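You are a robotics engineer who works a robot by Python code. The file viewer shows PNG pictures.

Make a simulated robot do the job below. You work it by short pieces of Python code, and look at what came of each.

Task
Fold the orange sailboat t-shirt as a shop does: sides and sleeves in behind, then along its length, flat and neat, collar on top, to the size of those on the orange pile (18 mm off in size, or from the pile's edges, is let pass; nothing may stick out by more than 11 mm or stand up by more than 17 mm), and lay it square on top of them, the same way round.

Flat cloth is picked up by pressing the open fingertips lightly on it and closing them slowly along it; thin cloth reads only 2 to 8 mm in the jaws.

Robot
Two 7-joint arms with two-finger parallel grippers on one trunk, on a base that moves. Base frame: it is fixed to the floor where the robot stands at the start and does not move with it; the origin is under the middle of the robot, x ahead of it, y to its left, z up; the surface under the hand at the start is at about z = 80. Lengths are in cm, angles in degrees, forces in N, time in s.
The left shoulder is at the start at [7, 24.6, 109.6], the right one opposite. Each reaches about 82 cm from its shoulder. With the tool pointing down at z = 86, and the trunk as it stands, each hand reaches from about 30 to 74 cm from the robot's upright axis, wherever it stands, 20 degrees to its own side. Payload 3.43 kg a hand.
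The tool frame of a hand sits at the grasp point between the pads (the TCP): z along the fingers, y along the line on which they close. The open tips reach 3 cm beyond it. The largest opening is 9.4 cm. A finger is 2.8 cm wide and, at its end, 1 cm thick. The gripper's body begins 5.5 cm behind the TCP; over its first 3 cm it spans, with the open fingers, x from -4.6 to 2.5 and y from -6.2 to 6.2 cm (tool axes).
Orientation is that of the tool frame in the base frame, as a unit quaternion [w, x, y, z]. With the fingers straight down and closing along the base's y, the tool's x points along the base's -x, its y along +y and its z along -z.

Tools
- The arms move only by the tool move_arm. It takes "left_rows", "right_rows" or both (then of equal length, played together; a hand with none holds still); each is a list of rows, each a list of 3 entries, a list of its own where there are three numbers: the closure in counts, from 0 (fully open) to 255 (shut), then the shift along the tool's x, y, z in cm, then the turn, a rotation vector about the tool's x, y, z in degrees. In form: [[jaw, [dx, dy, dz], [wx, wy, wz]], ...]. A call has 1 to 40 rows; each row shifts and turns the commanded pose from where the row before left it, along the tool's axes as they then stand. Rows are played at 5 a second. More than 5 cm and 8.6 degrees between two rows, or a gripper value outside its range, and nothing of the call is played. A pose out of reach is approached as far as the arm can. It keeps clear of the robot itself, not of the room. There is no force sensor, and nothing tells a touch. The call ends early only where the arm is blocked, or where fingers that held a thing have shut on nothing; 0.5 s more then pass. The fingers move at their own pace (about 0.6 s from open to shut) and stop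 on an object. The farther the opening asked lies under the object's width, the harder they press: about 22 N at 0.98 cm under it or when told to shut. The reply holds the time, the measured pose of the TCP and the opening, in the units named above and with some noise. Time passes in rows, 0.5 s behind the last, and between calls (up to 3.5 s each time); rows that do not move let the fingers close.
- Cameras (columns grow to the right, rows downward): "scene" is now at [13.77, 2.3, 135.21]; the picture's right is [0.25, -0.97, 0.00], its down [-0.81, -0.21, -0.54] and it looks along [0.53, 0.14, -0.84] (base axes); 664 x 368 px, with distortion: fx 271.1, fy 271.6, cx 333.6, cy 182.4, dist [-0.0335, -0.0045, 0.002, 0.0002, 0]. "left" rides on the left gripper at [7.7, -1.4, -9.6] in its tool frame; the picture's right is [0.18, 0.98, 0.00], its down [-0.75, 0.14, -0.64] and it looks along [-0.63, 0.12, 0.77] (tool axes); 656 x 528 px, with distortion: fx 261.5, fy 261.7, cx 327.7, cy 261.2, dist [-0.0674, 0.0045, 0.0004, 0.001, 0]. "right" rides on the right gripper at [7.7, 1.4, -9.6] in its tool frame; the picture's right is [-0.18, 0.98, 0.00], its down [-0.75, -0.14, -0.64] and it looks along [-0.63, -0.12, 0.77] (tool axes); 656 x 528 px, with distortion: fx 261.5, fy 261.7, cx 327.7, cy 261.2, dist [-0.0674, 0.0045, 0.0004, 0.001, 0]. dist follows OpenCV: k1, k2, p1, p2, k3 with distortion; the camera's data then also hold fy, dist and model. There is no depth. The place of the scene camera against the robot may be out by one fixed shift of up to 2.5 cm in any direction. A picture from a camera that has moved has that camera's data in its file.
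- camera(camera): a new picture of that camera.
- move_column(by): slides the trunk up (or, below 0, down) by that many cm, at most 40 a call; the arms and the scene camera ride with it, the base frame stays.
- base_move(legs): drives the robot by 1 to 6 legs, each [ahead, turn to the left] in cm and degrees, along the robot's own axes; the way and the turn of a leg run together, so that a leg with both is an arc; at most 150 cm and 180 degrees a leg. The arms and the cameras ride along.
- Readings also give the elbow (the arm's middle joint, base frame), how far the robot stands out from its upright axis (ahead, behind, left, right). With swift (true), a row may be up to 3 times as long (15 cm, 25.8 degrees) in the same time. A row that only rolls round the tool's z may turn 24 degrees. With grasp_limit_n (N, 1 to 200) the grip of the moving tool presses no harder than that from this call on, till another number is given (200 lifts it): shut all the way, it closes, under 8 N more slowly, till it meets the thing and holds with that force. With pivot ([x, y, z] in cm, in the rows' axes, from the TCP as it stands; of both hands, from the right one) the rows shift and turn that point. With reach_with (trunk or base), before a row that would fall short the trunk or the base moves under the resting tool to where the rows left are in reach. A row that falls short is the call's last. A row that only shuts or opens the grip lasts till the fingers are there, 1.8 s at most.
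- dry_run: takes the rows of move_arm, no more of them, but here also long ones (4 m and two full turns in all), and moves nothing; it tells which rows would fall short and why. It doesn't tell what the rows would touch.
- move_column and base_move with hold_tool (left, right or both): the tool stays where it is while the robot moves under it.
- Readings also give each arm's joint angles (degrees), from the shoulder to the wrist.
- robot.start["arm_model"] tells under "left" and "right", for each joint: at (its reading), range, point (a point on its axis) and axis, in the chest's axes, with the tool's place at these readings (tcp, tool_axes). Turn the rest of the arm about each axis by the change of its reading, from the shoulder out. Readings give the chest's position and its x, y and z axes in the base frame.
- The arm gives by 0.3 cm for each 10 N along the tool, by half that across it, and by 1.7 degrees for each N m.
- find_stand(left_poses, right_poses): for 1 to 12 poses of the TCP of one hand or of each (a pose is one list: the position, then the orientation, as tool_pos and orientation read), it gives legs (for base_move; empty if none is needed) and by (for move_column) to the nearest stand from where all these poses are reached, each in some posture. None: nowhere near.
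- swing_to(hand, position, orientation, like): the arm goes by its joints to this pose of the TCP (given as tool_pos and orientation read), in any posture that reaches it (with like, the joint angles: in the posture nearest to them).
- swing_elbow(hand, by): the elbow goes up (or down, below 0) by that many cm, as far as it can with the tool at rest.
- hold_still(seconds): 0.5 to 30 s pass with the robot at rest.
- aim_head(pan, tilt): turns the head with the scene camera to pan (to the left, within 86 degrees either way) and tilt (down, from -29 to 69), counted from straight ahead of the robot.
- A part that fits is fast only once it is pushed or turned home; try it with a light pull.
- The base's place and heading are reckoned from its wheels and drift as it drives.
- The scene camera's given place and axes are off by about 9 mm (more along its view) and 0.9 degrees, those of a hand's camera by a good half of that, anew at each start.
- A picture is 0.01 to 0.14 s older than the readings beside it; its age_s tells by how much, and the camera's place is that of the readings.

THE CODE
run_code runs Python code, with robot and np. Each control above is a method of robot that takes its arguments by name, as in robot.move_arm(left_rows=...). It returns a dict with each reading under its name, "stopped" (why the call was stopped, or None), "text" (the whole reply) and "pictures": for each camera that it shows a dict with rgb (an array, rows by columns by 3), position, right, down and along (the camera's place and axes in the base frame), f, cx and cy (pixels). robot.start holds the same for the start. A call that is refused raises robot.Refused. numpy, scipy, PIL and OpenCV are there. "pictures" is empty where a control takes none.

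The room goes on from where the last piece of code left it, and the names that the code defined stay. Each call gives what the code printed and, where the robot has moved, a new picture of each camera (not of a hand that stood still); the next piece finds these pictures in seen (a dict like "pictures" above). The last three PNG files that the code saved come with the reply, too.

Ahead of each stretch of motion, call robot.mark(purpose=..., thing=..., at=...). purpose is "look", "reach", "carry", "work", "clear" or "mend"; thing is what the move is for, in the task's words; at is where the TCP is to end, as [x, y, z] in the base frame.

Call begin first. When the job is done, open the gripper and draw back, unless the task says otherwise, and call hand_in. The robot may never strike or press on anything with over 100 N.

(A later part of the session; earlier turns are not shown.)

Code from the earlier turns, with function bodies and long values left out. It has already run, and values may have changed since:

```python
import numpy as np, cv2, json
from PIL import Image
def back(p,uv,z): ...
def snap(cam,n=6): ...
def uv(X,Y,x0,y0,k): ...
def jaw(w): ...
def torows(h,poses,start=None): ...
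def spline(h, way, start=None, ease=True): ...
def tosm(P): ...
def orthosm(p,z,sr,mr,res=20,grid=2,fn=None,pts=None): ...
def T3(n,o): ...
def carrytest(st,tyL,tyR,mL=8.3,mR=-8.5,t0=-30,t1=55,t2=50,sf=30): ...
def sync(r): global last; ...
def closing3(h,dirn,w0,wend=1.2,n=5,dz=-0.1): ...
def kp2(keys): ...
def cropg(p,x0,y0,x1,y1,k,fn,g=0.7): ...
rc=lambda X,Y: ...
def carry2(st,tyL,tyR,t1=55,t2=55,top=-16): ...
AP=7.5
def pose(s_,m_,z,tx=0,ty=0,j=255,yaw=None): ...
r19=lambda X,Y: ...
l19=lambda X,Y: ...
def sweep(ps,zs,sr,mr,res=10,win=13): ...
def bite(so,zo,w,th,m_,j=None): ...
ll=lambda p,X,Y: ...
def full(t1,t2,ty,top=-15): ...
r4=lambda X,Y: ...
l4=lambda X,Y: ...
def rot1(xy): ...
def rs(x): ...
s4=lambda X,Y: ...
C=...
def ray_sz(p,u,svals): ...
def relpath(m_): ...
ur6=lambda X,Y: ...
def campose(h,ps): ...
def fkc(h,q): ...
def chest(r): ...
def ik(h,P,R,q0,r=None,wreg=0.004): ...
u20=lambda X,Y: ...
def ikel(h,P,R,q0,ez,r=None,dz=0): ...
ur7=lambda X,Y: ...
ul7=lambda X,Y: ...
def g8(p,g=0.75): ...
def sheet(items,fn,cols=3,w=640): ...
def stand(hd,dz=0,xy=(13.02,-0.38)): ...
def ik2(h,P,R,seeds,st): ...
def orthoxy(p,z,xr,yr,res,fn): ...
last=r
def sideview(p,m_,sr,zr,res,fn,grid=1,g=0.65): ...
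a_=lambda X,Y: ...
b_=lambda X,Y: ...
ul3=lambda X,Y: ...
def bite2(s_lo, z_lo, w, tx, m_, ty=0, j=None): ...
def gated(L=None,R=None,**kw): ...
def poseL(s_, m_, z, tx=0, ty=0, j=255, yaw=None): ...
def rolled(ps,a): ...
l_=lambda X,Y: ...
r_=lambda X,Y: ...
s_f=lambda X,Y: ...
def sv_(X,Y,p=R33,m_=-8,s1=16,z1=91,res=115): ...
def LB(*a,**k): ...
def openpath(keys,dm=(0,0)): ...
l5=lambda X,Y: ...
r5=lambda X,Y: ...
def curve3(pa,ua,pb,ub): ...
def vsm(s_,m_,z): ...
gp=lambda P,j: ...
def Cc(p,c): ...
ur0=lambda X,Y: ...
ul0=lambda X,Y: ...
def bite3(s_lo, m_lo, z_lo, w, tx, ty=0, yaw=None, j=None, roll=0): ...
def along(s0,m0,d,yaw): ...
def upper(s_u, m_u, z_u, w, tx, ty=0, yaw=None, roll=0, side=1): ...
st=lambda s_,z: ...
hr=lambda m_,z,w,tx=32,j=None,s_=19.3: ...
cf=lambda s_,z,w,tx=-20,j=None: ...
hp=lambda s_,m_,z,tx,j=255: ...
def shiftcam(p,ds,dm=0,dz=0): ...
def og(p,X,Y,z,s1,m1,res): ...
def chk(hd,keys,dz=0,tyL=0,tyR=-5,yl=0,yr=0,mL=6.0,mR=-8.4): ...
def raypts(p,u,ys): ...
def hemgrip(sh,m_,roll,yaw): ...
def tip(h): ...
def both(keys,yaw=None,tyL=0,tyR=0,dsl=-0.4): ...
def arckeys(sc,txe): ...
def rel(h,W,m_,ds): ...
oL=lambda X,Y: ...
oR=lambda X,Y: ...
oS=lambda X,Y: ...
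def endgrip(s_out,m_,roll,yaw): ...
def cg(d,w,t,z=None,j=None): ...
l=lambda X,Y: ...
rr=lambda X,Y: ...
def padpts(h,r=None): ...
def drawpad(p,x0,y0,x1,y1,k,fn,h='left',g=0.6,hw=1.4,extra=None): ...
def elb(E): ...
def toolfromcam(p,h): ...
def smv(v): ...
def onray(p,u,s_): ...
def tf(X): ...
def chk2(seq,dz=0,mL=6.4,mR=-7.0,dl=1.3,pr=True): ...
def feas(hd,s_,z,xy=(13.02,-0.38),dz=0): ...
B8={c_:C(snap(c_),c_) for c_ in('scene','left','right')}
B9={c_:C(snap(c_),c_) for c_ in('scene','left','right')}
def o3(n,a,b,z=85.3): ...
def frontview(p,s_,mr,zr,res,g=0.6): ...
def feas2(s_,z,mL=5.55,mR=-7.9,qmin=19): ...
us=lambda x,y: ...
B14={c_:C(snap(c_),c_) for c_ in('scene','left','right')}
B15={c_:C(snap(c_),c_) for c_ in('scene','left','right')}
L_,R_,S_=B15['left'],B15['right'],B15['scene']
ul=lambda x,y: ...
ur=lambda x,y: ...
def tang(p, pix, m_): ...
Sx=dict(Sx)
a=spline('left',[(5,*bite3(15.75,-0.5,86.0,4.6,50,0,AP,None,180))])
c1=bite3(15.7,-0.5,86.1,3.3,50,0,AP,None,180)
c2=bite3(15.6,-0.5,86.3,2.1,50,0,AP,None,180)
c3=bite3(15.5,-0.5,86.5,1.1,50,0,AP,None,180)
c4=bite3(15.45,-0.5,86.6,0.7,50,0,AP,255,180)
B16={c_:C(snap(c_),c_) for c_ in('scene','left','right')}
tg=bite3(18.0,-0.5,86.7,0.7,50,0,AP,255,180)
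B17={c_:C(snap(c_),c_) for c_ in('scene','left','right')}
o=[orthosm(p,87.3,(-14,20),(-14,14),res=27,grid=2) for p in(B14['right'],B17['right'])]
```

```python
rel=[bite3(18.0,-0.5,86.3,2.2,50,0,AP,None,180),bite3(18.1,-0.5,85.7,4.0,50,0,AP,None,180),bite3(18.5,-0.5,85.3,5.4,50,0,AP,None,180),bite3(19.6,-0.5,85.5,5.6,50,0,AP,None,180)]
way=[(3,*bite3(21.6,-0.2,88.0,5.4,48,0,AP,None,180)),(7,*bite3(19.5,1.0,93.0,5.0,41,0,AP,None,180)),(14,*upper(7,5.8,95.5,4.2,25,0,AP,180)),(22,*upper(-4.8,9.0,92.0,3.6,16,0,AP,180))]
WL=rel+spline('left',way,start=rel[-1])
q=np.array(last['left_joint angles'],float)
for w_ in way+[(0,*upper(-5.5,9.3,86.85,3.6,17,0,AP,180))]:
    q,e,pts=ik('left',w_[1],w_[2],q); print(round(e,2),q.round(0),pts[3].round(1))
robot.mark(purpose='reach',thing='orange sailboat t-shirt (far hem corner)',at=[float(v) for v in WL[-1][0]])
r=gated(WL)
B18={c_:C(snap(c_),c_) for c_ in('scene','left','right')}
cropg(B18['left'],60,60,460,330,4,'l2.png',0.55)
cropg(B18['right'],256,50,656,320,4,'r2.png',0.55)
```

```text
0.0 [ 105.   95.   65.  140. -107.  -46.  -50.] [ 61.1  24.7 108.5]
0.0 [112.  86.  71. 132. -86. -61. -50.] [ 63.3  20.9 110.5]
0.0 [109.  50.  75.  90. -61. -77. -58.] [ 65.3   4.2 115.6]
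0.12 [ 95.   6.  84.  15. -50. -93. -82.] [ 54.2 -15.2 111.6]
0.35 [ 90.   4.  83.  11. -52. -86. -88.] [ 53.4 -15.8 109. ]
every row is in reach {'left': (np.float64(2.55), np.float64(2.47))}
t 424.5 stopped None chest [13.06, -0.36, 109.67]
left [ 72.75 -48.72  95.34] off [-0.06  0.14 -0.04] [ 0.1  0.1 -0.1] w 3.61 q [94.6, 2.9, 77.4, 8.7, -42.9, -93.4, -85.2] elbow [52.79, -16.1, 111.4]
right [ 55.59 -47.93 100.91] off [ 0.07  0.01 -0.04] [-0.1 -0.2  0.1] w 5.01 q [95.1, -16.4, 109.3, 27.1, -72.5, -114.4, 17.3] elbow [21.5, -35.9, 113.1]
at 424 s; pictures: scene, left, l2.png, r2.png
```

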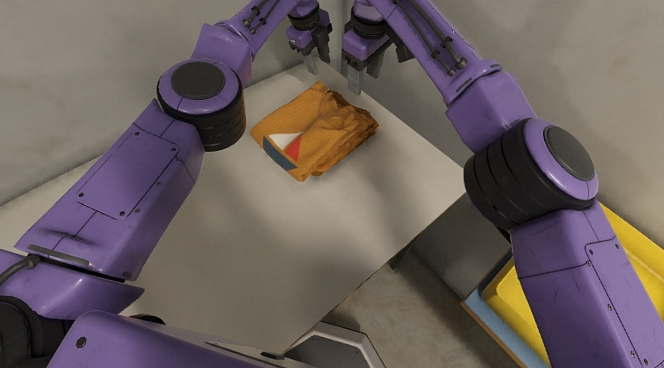

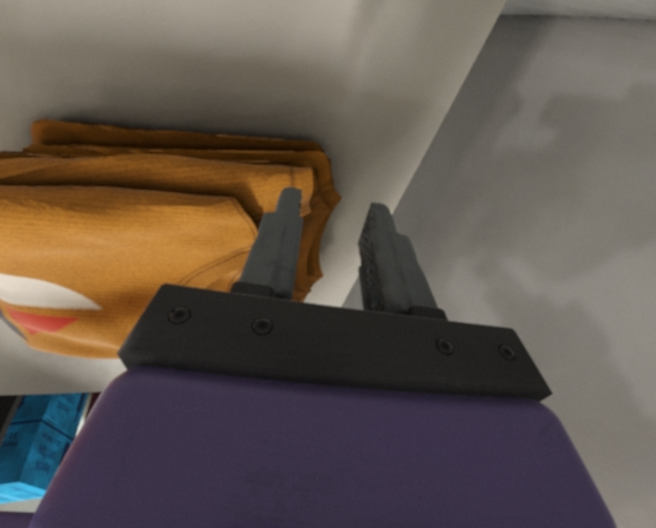

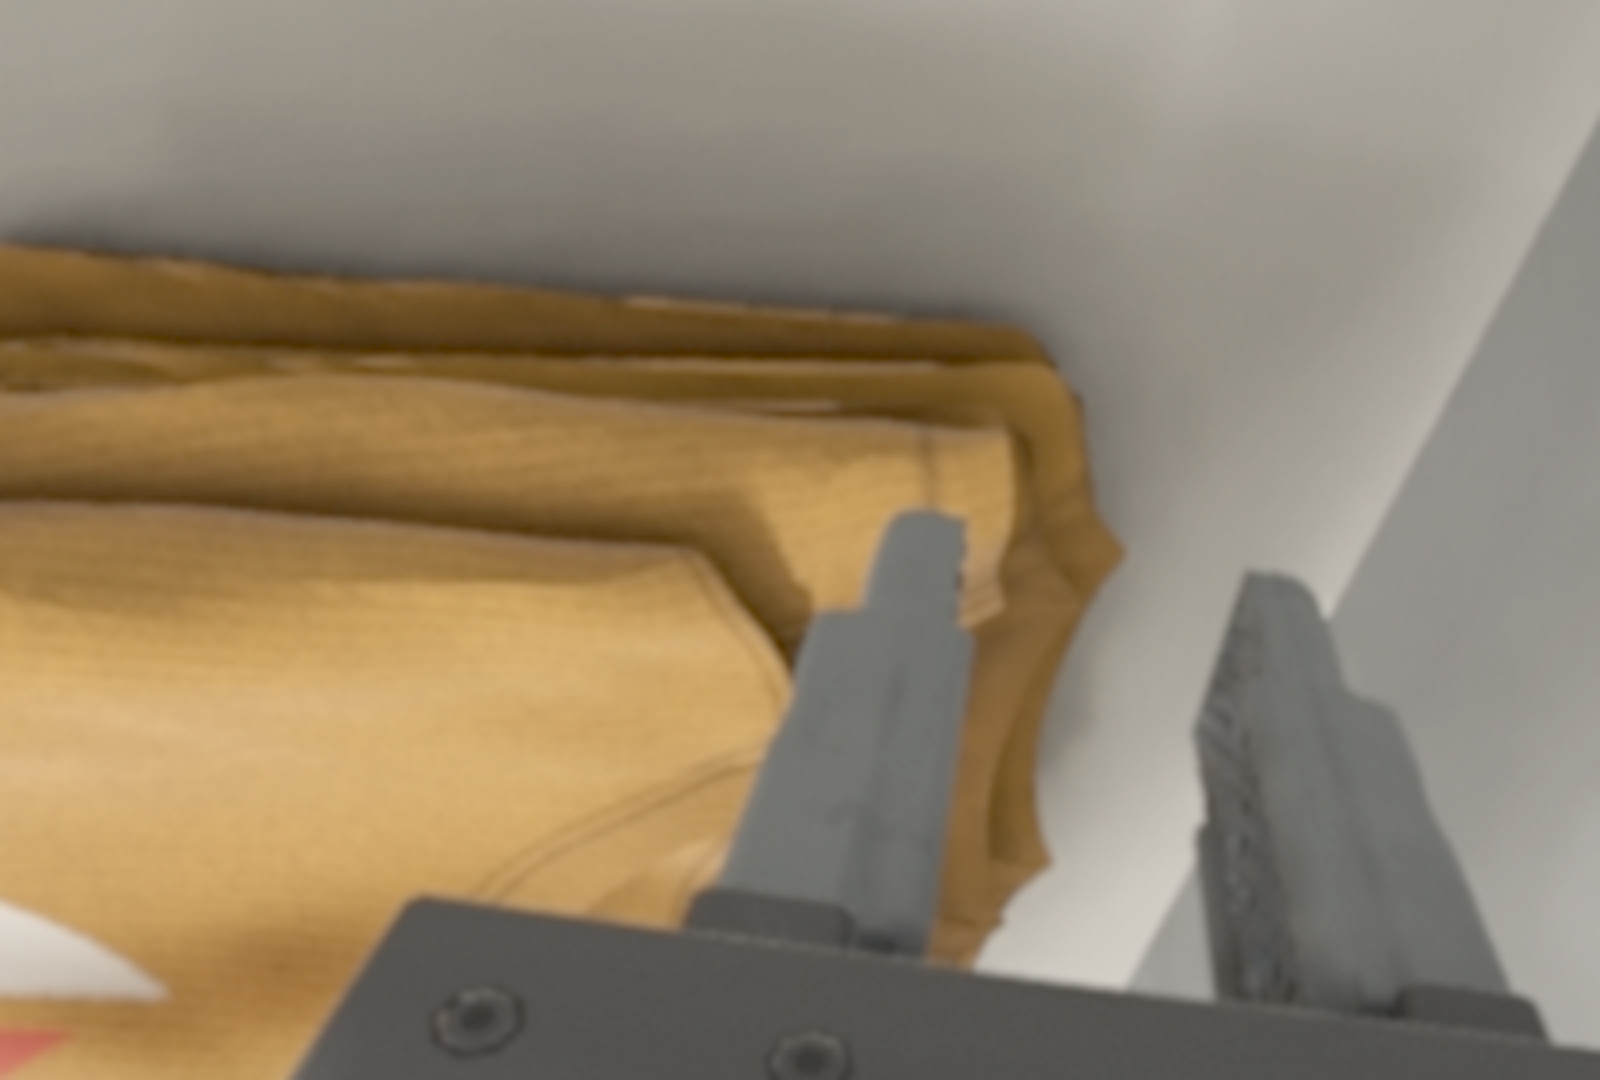

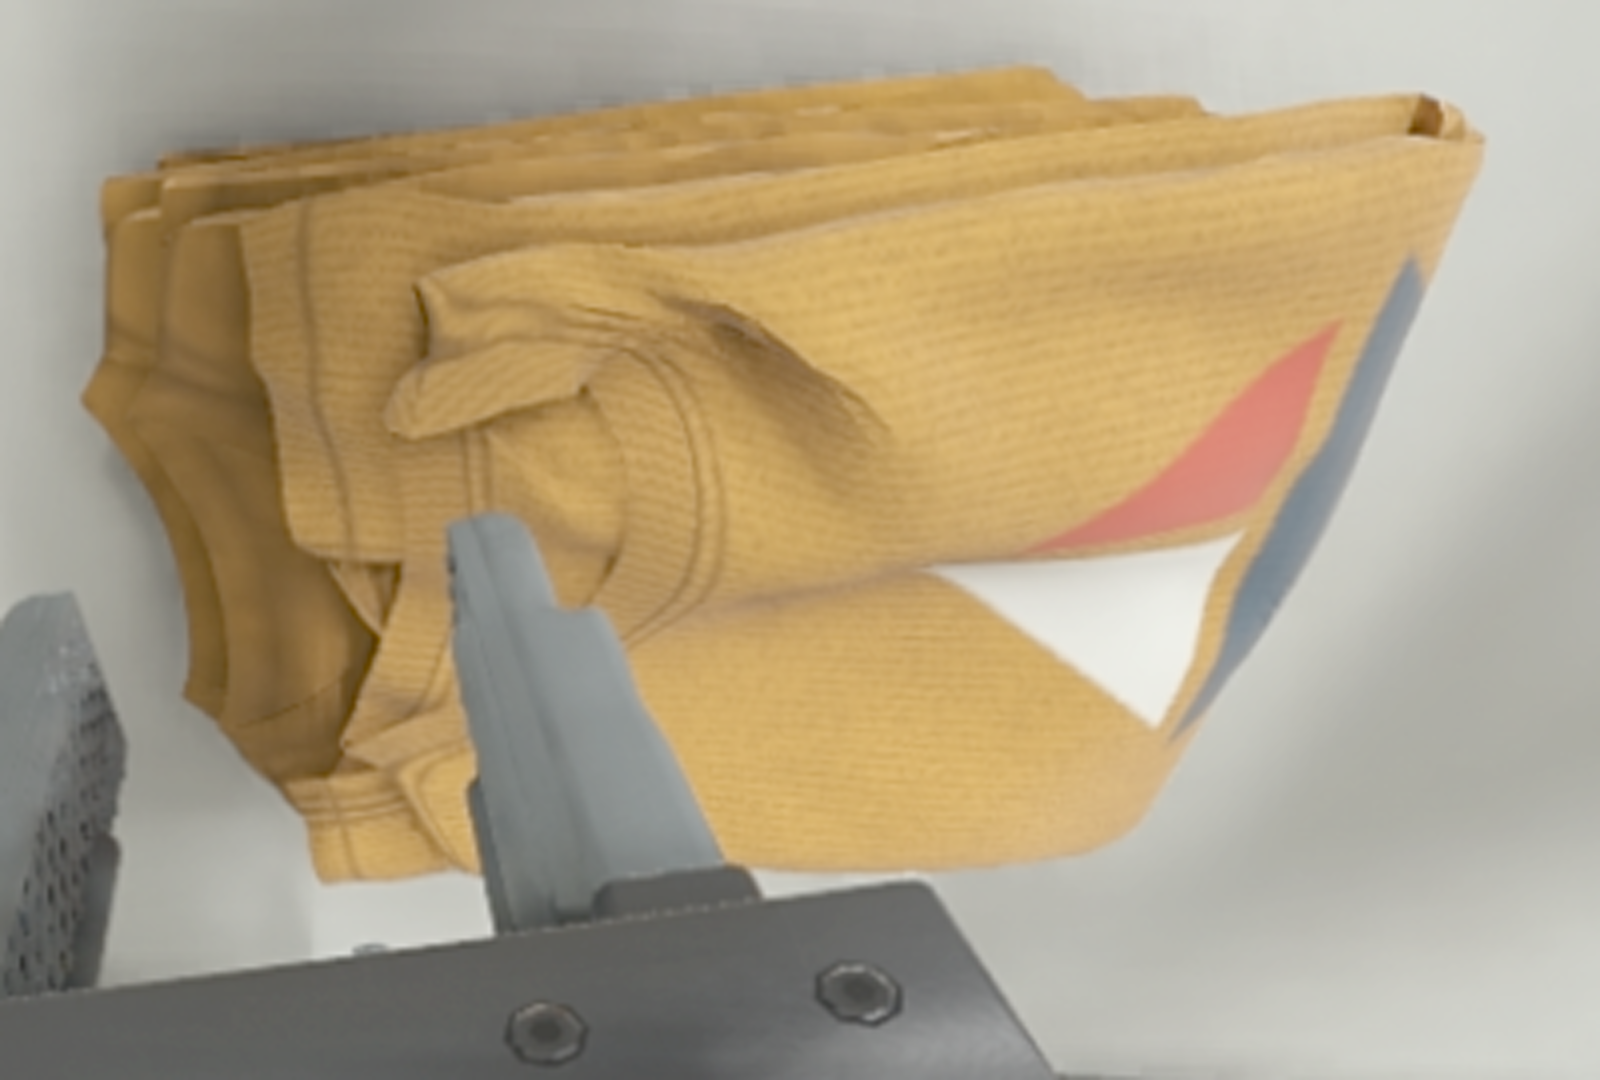

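```python
L_,R_,S_=B18['left'],B18['right'],B18['scene']
ul=lambda x,y:(L_,uv(x,y,60,60,4)); ur=lambda x,y:(R_,uv(x,y,256,50,4))
T3('far flap seam',[ul(1002,609),ur(286,783)]); T3('far flap outer',[ul(1012,450),ur(322,883)]); T3('sail top',[ul(168,993),ur(925,568)])
T3('far flap seam, scene',[ul(1002,609),(dict(S_,cx=S_['cx']-0.6,cy=S_['cy']+0.7),uv(785,400,230,40,8))])
o=[orthosm(L_,z,(-14,20),(-2,14),res=27,grid=2) for z in(86.6,88.0)]
Image.fromarray(np.hstack(o)).save('o.png'); print(tosm(L_['position']),L_['position'][2])
q=np.array(last['left_joint angles'],float)
for tx,ty in((20,0),(24,0),(22,-5),(28,0)):
    P,R,j=upper(-5.5,9.2,86.9,3.6,tx,ty,AP,180); q1,e,_=ik('left',P,R,q); print(tx,ty,round(e,2),q1.round(0))
```

```text
far flap seam [-6.9   5.76] z 86.83 err 0.7
far flap outer [-6.26  9.39] z 87.84 err 0.6
sail top [ 9.01 -1.83] z 88.66 err 2.0
far flap seam, scene [-6.68  5.83] z 86.73 err 2.1
[-1.35383407 15.93586076] 104.13219149231216
20 0 0.37 [ 89.  -0.  77.   2. -44. -84. -93.]
24 0 1.49 [ 89.   1.  78.   2. -43. -81. -96.]
22 -5 1.65 [ 89.  -1.  74.   2. -46. -80. -92.]
28 0 2.58 [ 88.   1.  78.   2. -42. -77. -99.]
at 424 s; pictures: o.png
```

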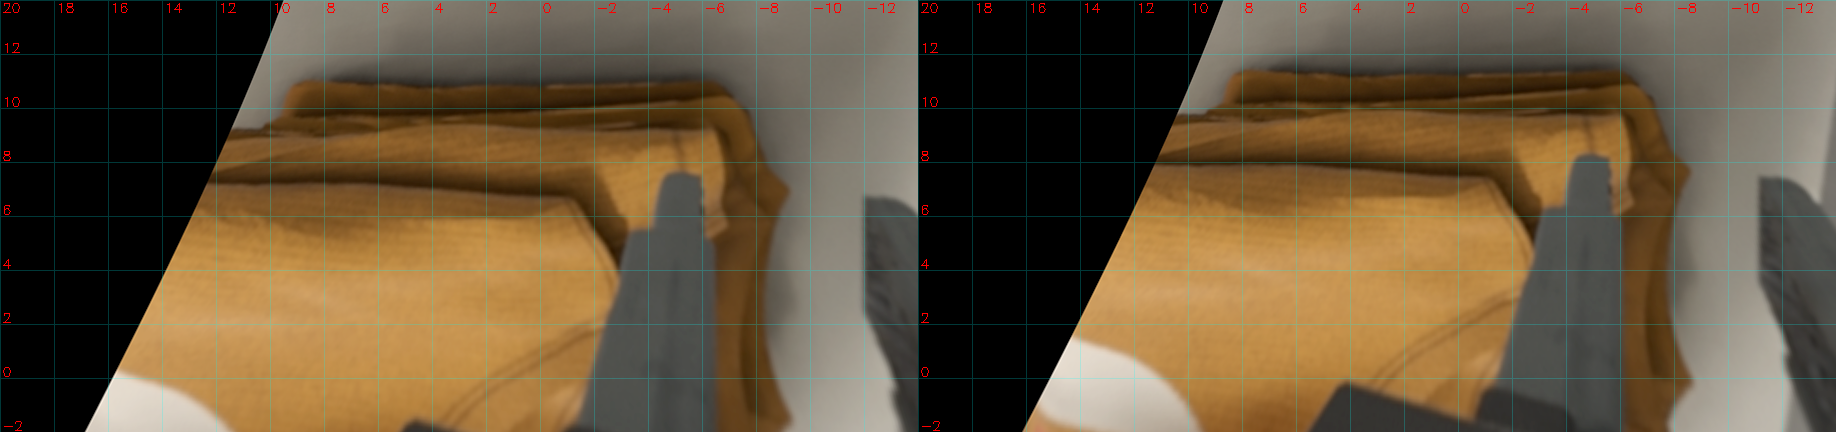

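```python
way=[(6,*upper(-5.5,8.9,87.0,3.6,23,0,AP,180)),(7,*upper(-5.5,8.85,86.95,3.6,23,0,AP,180)),(13,*upper(-5.4,6.2,86.95,3.6,23,0,AP,180))]
WL=spline('left',way)
print(robot.dry_run(left_rows=torows('left',WL))['text'])
robot.mark(purpose='work',thing='orange sailboat t-shirt (roll the far hem flap inward)',at=[float(v) for v in WL[-1][0]])
r=gated(WL)
B19={c_:C(snap(c_),c_) for c_ in('scene','left','right')}
cropg(B19['left'],60,60,460,330,4,'l2.png',0.55)
cropg(B19['right'],256,50,656,320,4,'r2.png',0.55)
```

```text
every row is in reach
every row is in reach {'left': (np.float64(1.27), np.float64(1.34))}
t 427.5 stopped None chest [13.03, -0.37, 109.63]
left [ 70.13 -49.35  90.55] off [0.08 0.06 0.14] [ 0.1 -0.2  0. ] w 3.58 q [94.2, 21.4, 76.5, 46.9, -57.6, -71.9, -74.1] elbow [59.8, -9.9, 111.0]
right [ 55.55 -47.95 100.92] off [ 0.03 -0.01 -0.03] [-0.1 -0.3  0.1] w 5.01 q [95.2, -16.4, 109.3, 27.0, -72.5, -114.5, 17.3] elbow [21.5, -35.8, 113.0]
at 432 s; pictures: scene, left, l2.png, r2.png
```

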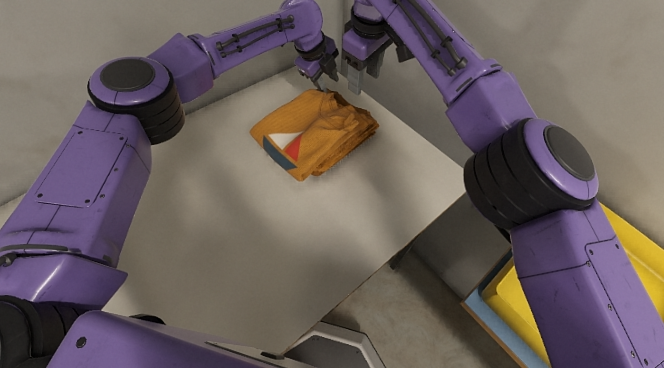

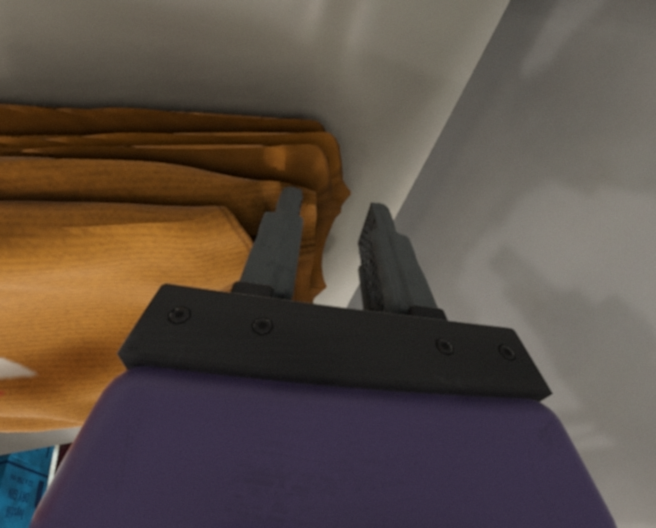

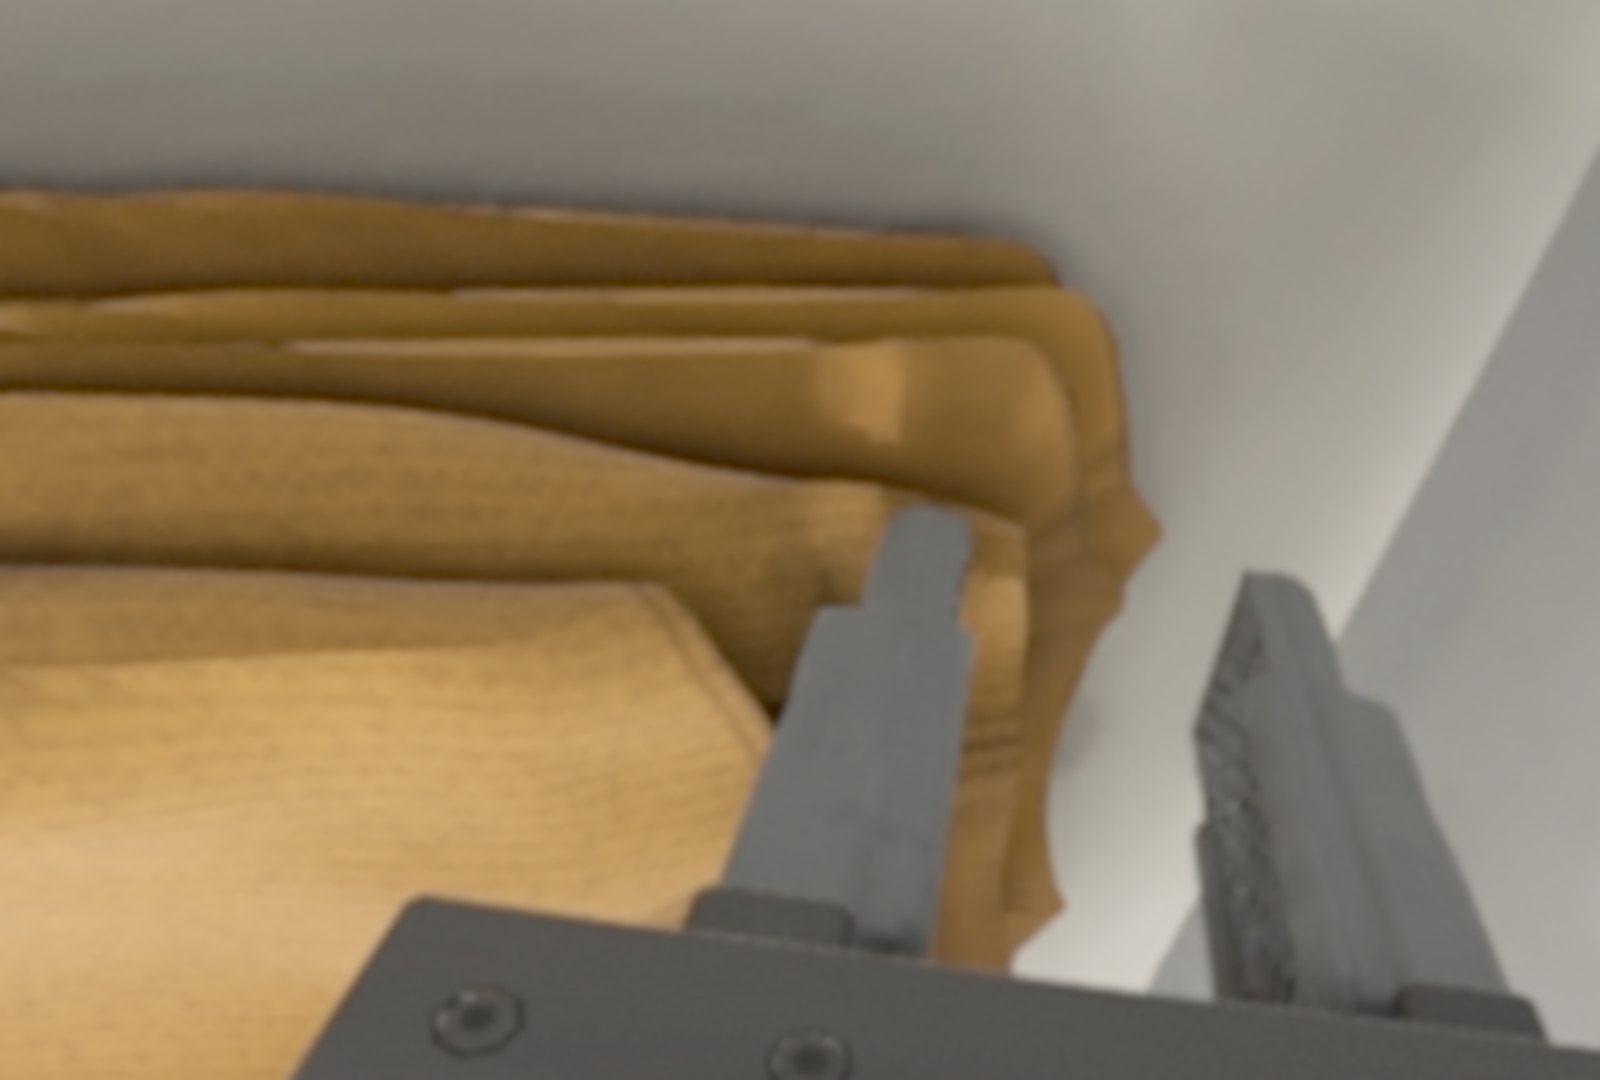

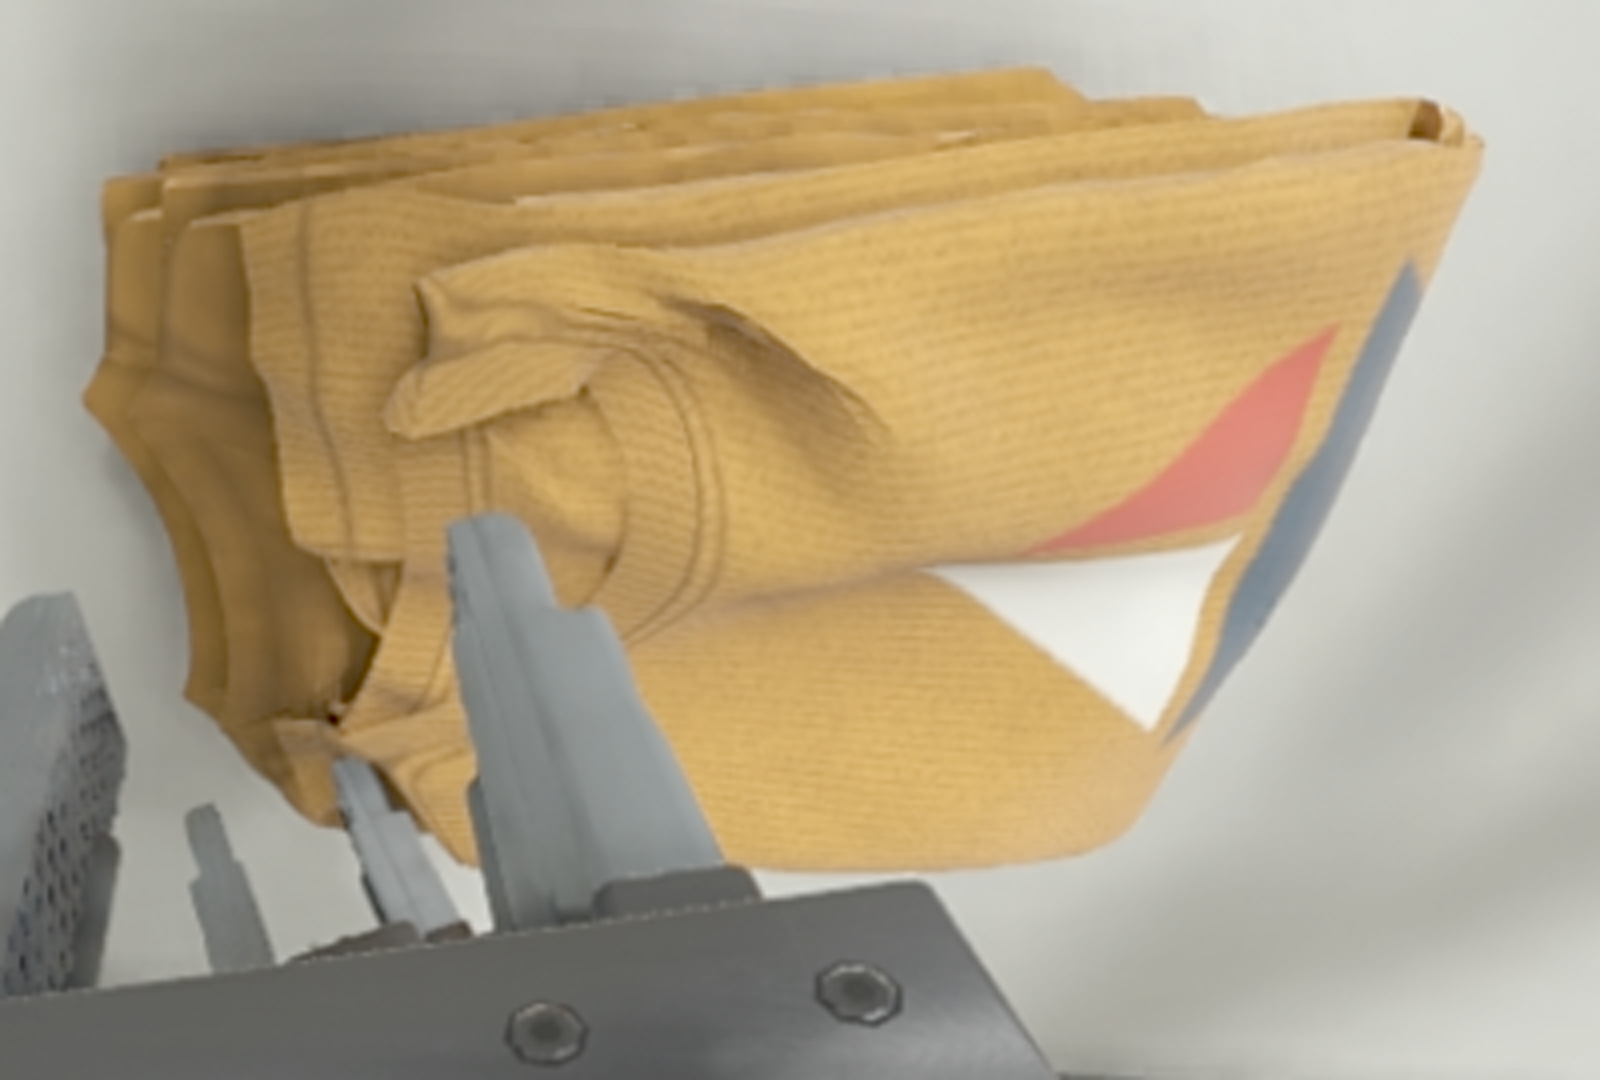

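```python
WL=spline('left',[(3,*upper(-5.4,6.2,89.6,3.6,21,0,AP,180)),(9,*poseL(-3.0,4.6,92.0,8,0,jaw(3.6),AP))])
WR=spline('right',[(9,*pose(-1.0,-7.0,92.6,6,-8,jaw(3.8),AP))])
robot.mark(purpose='reach',thing='orange sailboat t-shirt (collar tips)',at=[float(v) for v in WL[-1][0]])
r=gated(WL,WR)
B20={c_:C(snap(c_),c_) for c_ in('scene','left','right')}
drawpad(B20['left'],120,100,440,320,5,'l2.png',g=0.55)
drawpad(B20['right'],220,90,540,310,5,'r2.png',h='right',g=0.55)
cropg(B20['scene'],270,50,410,170,11,'s.png',0.6)
```

```text
every row is in reach {'left': (np.float64(1.08), np.float64(2.65)), 'right': (np.float64(0.78), np.float64(0.49))}
t 434.8 stopped None chest [13.02, -0.38, 109.63]
left [ 68.05 -46.35  95.05] off [ 0.01 -0.01  0.08] [-0.2 -0.2 -0. ] w 3.61 q [98.7, 16.9, 77.8, 42.0, -47.0, -98.0, -64.0] elbow [58.2, -11.4, 113.3]
right [ 55.9  -45.98  95.52] off [ 0.02  0.05 -0.03] [-0.2 -0.  -0.1] w 3.7 q [88.8, -11.7, 105.7, 37.7, -72.6, -108.7, 20.7] elbow [20.3, -37.9, 109.9]
at 435 s; pictures: scene, right, left, l2.png, r2.png, s.png
```

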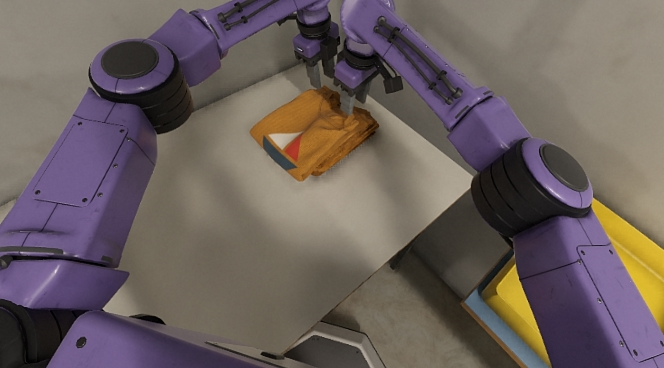

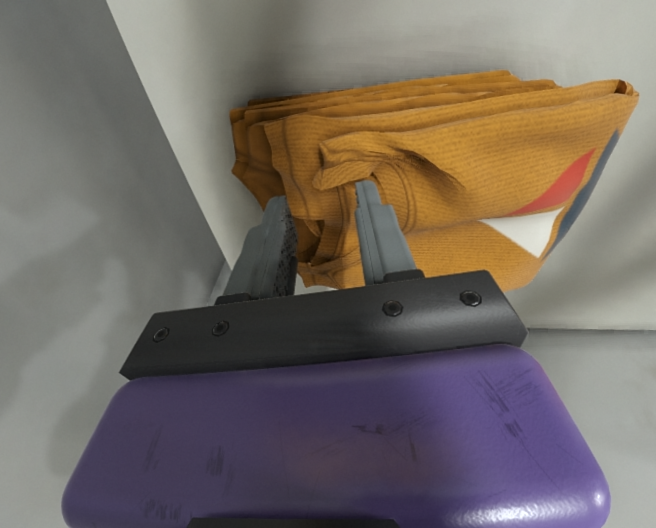

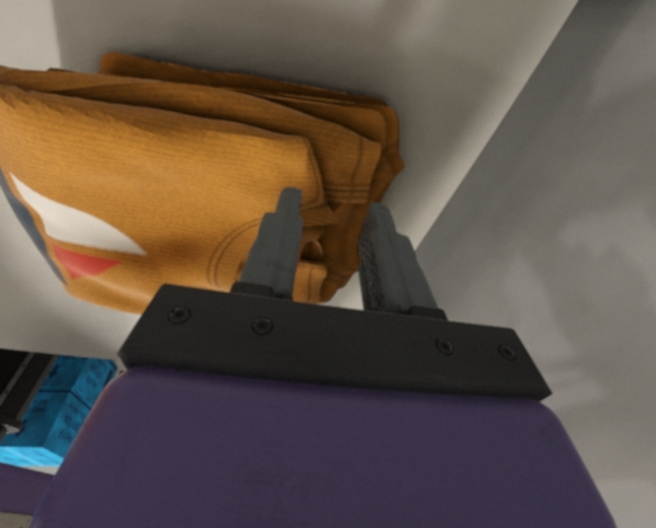

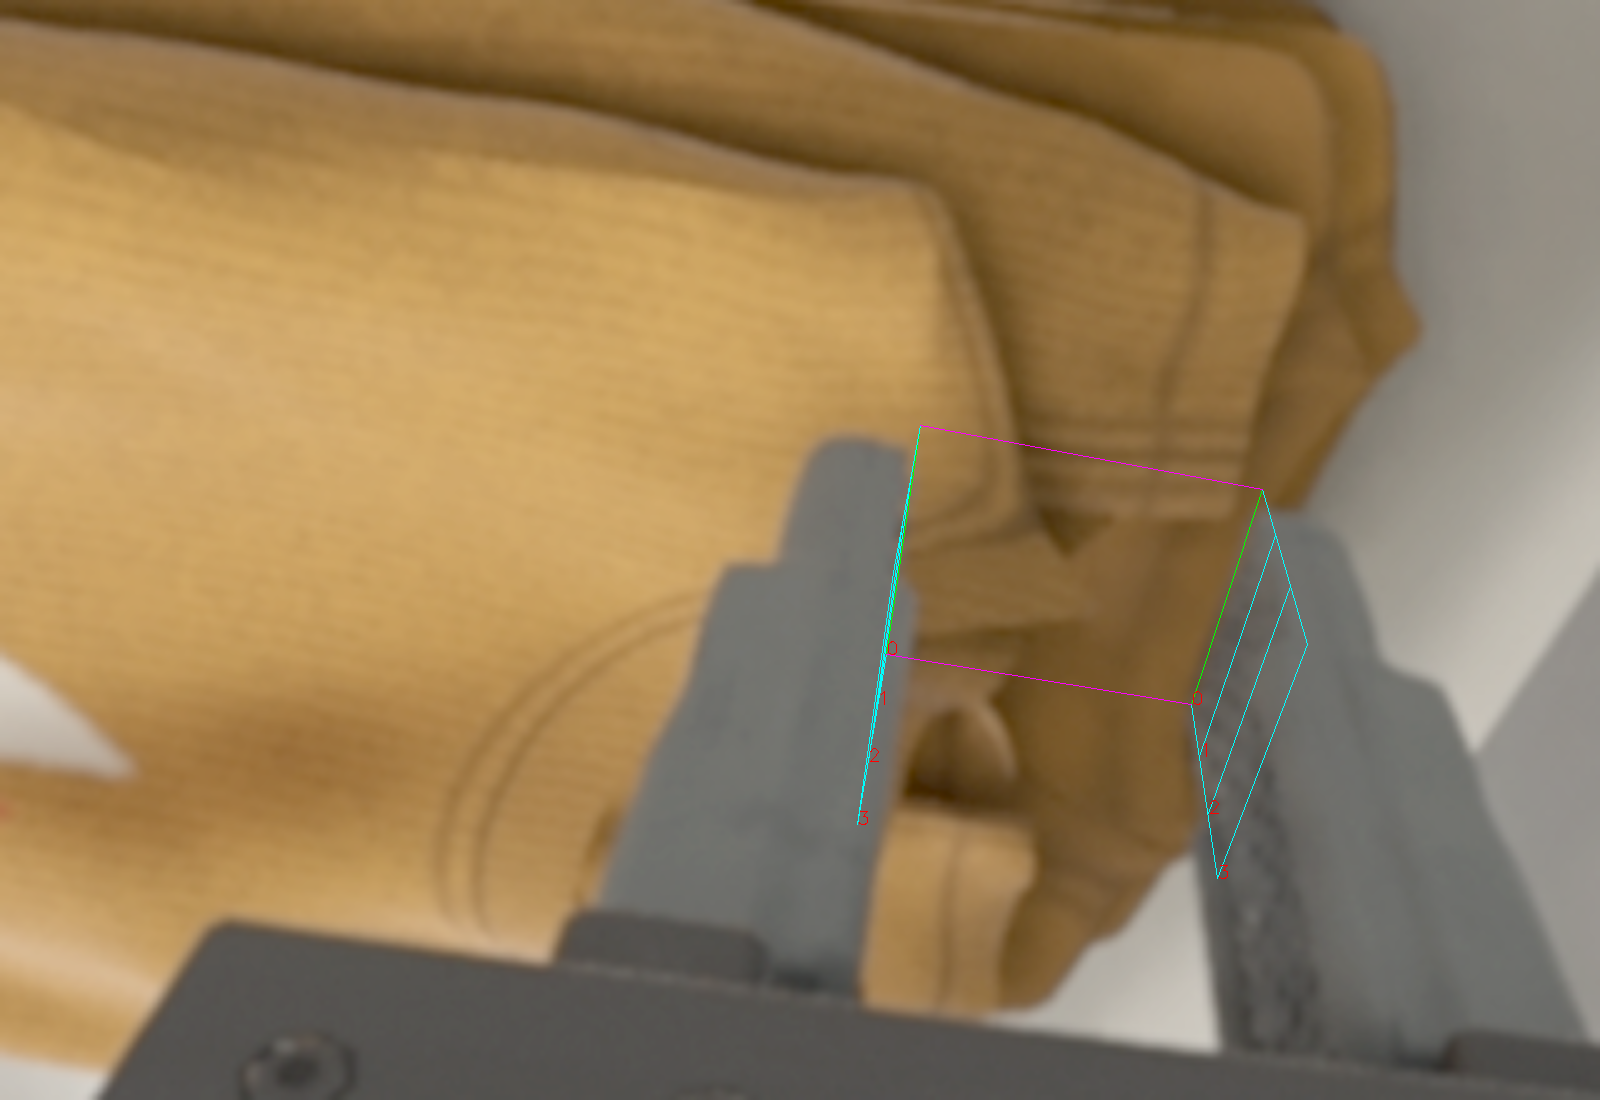

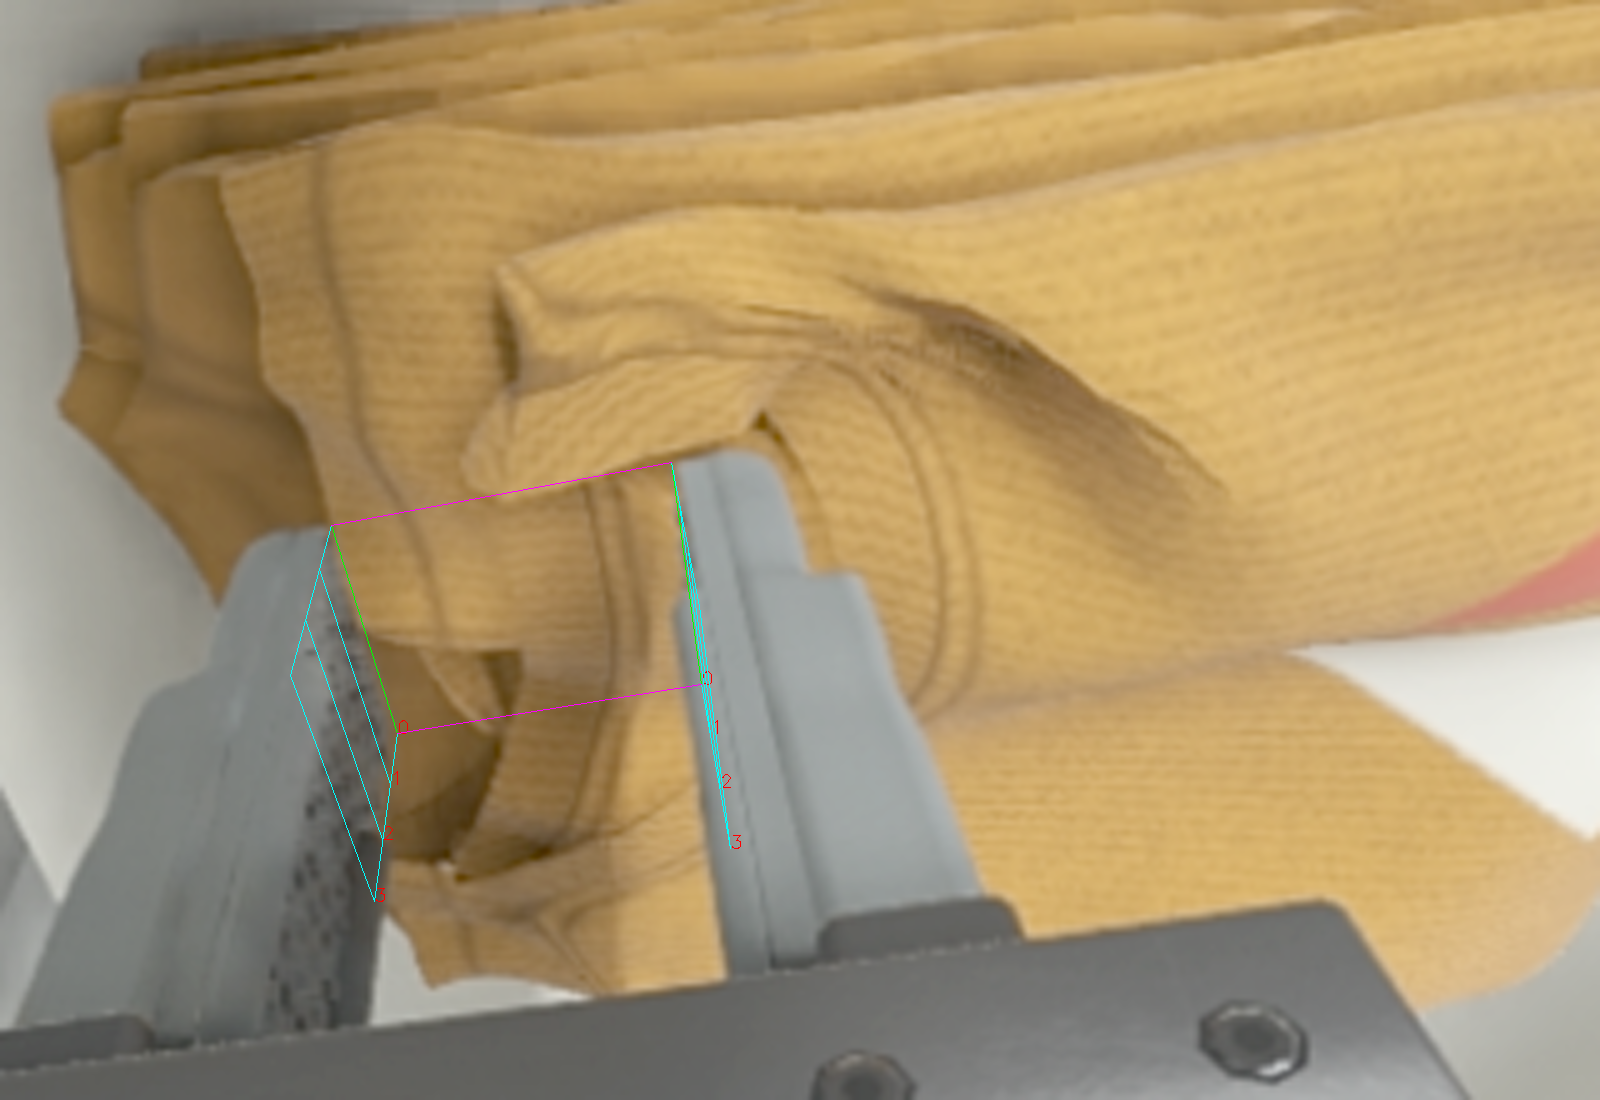

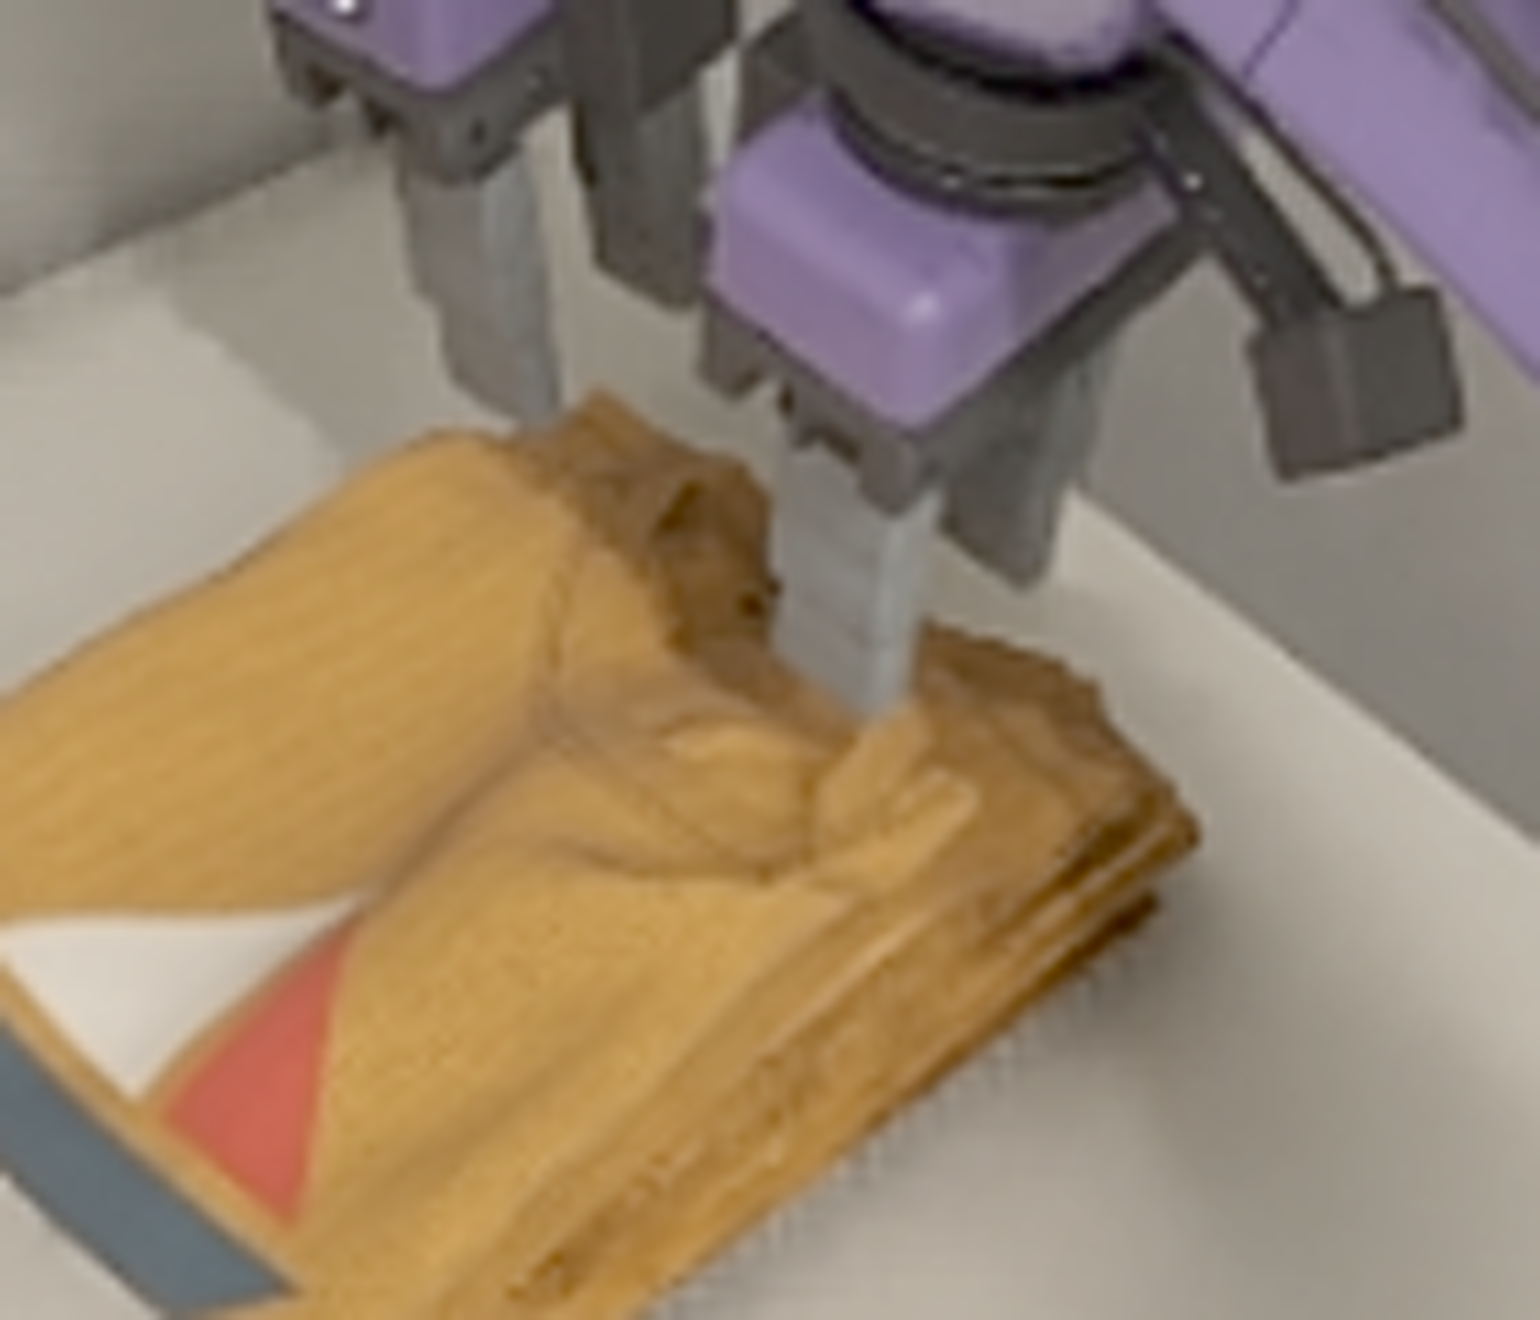

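```python
L_,R_=B20['left'],B20['right']; R9=B19['right']
ul=lambda x,y:(L_,uv(x,y,120,100,5)); ur=lambda x,y:(R_,uv(x,y,220,90,5)); u9=lambda x,y:(R9,uv(x,y,256,50,4))
T3('far tip',[ul(1092,612),ur(452,882)]); T3('far rib base',[ul(1035,505),ur(540,925)]); T3('far flap outer',[ul(1305,215),ur(432,987)])
T3('near flap seam',[ul(1030,828),ur(365,640)]); T3('sail top',[ul(138,772),ur(1285,652)])
T3('near tip',[ur(465,465),u9(385,422)]); T3('near shoulder',[ur(498,265),u9(415,287)]); T3('kink',[ur(762,412),u9(585,388)]); T3('near flap outer',[ur(218,177),u9(238,226)])
T3('near rib base',[ur(518,388),u9(430,358)]); T3('stitch bend',[ur(830,345),u9(630,338)]); T3('flap notch',[ur(265,378),u9(255,368)])
for z in(86.6,87.3,88.2): print(z,'far shoulder',tosm(back(L_,np.array([ul(925,185)[1]]),z)[0]).round(1),'flap seam',tosm(back(L_,np.array([ul(1235,515)[1]]),z)[0]).round(1),'flap out',tosm(back(L_,np.array([ul(1305,215)[1]]),z)[0]).round(1))
```

```text
far tip [-4.49  2.18] z 88.75 err 0.5
far rib base [-3.23  3.74] z 88.7 err 1.4
far flap outer [-6.46  7.58] z 87.25 err 0.9
near flap seam [-4.79 -2.9 ] z 87.67 err 1.3
sail top [ 9.04 -1.91] z 88.74 err 3.2
near tip [-2.37 -6.06] z 88.0 err 0.4
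near shoulder [-1.53 -8.33] z 86.77 err 0.2
kink [ 1.84 -6.24] z 87.86 err 0.1
near flap outer [ -5.02 -10.03] z 86.6 err 0.7
near rib base [-1.18 -7.75] z 89.09 err 0.0
stitch bend [ 2.73 -7.28] z 88.14 err 0.5
flap notch [-5.24 -7.2 ] z 86.89 err 1.0
86.6 far shoulder [-1.5  7. ] flap seam [-7.   2.9] flap out [-6.6  7.4]
87.3 far shoulder [-1.4  7.2] flap seam [-6.7  3.2] flap out [-6.4  7.6]
88.2 far shoulder [-1.3  7.4] flap seam [-6.3  3.7] flap out [-6.   7.8]
at 435 s; pictures: none, as the robot has not moved
```

```python
def pin(f,s0,s1,m_,z0,z1,w0,tx,ty):
    out=[]
    for fr,w in((0.3,w0*0.68),(0.6,w0*0.4),(0.85,1.0),(1,None),(1,None)):
        out.append(f(s0+(s1-s0)*fr,m_,z0+(z1-z0)*fr,tx,ty,255 if w is None else jaw(w),AP))
    return out
dL=spline('left',[(6,*poseL(-3.2,3.4,87.7,6,0,jaw(3.8),AP))]); dR=spline('right',[(6,*pose(-1.1,-7.4,87.75,5,-8,jaw(3.8),AP))])
WL=dL+pin(poseL,-3.2,-3.5,3.4,87.7,87.8,3.8,6,0); WR=dR+pin(pose,-1.1,-1.4,-7.4,87.75,87.85,3.8,5,-8)
robot.mark(purpose='reach',thing='orange sailboat t-shirt (pinch both collar tips)',at=[float(v) for v in WL[-1][0]])
r=gated(WL,WR)
B21={c_:C(snap(c_),c_) for c_ in('scene','left','right')}
cropg(B21['left'],120,80,440,320,5,'l2.png',0.55)
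cropg(B21['right'],220,80,540,320,5,'r2.png',0.55)
cropg(B21['scene'],230,40,430,200,8,'s.png',0.6)
```

```text
every row is in reach {'left': (np.float64(1.03), np.float64(0.46)), 'right': (np.float64(1.12), np.float64(0.23))}
t 443.6 stopped None chest [13.02, -0.38, 109.64]
left [ 66.89 -47.08  90.82] off [-0.04  0.02  0.04] [-0.3 -0.1 -0. ] w 0.25 q [94.8, 13.3, 76.6, 38.3, -48.2, -95.6, -65.3] elbow [57.0, -12.9, 111.4]
right [ 55.55 -46.51  90.77] off [ 0.01  0.02 -0.04] [ 0.1 -0.3 -0.1] w 0.31 q [83.4, -10.3, 105.9, 38.8, -77.4, -104.1, 18.0] elbow [19.8, -38.4, 107.2]
at 444 s; pictures: scene, right, left, l2.png, r2.png, s.png
```

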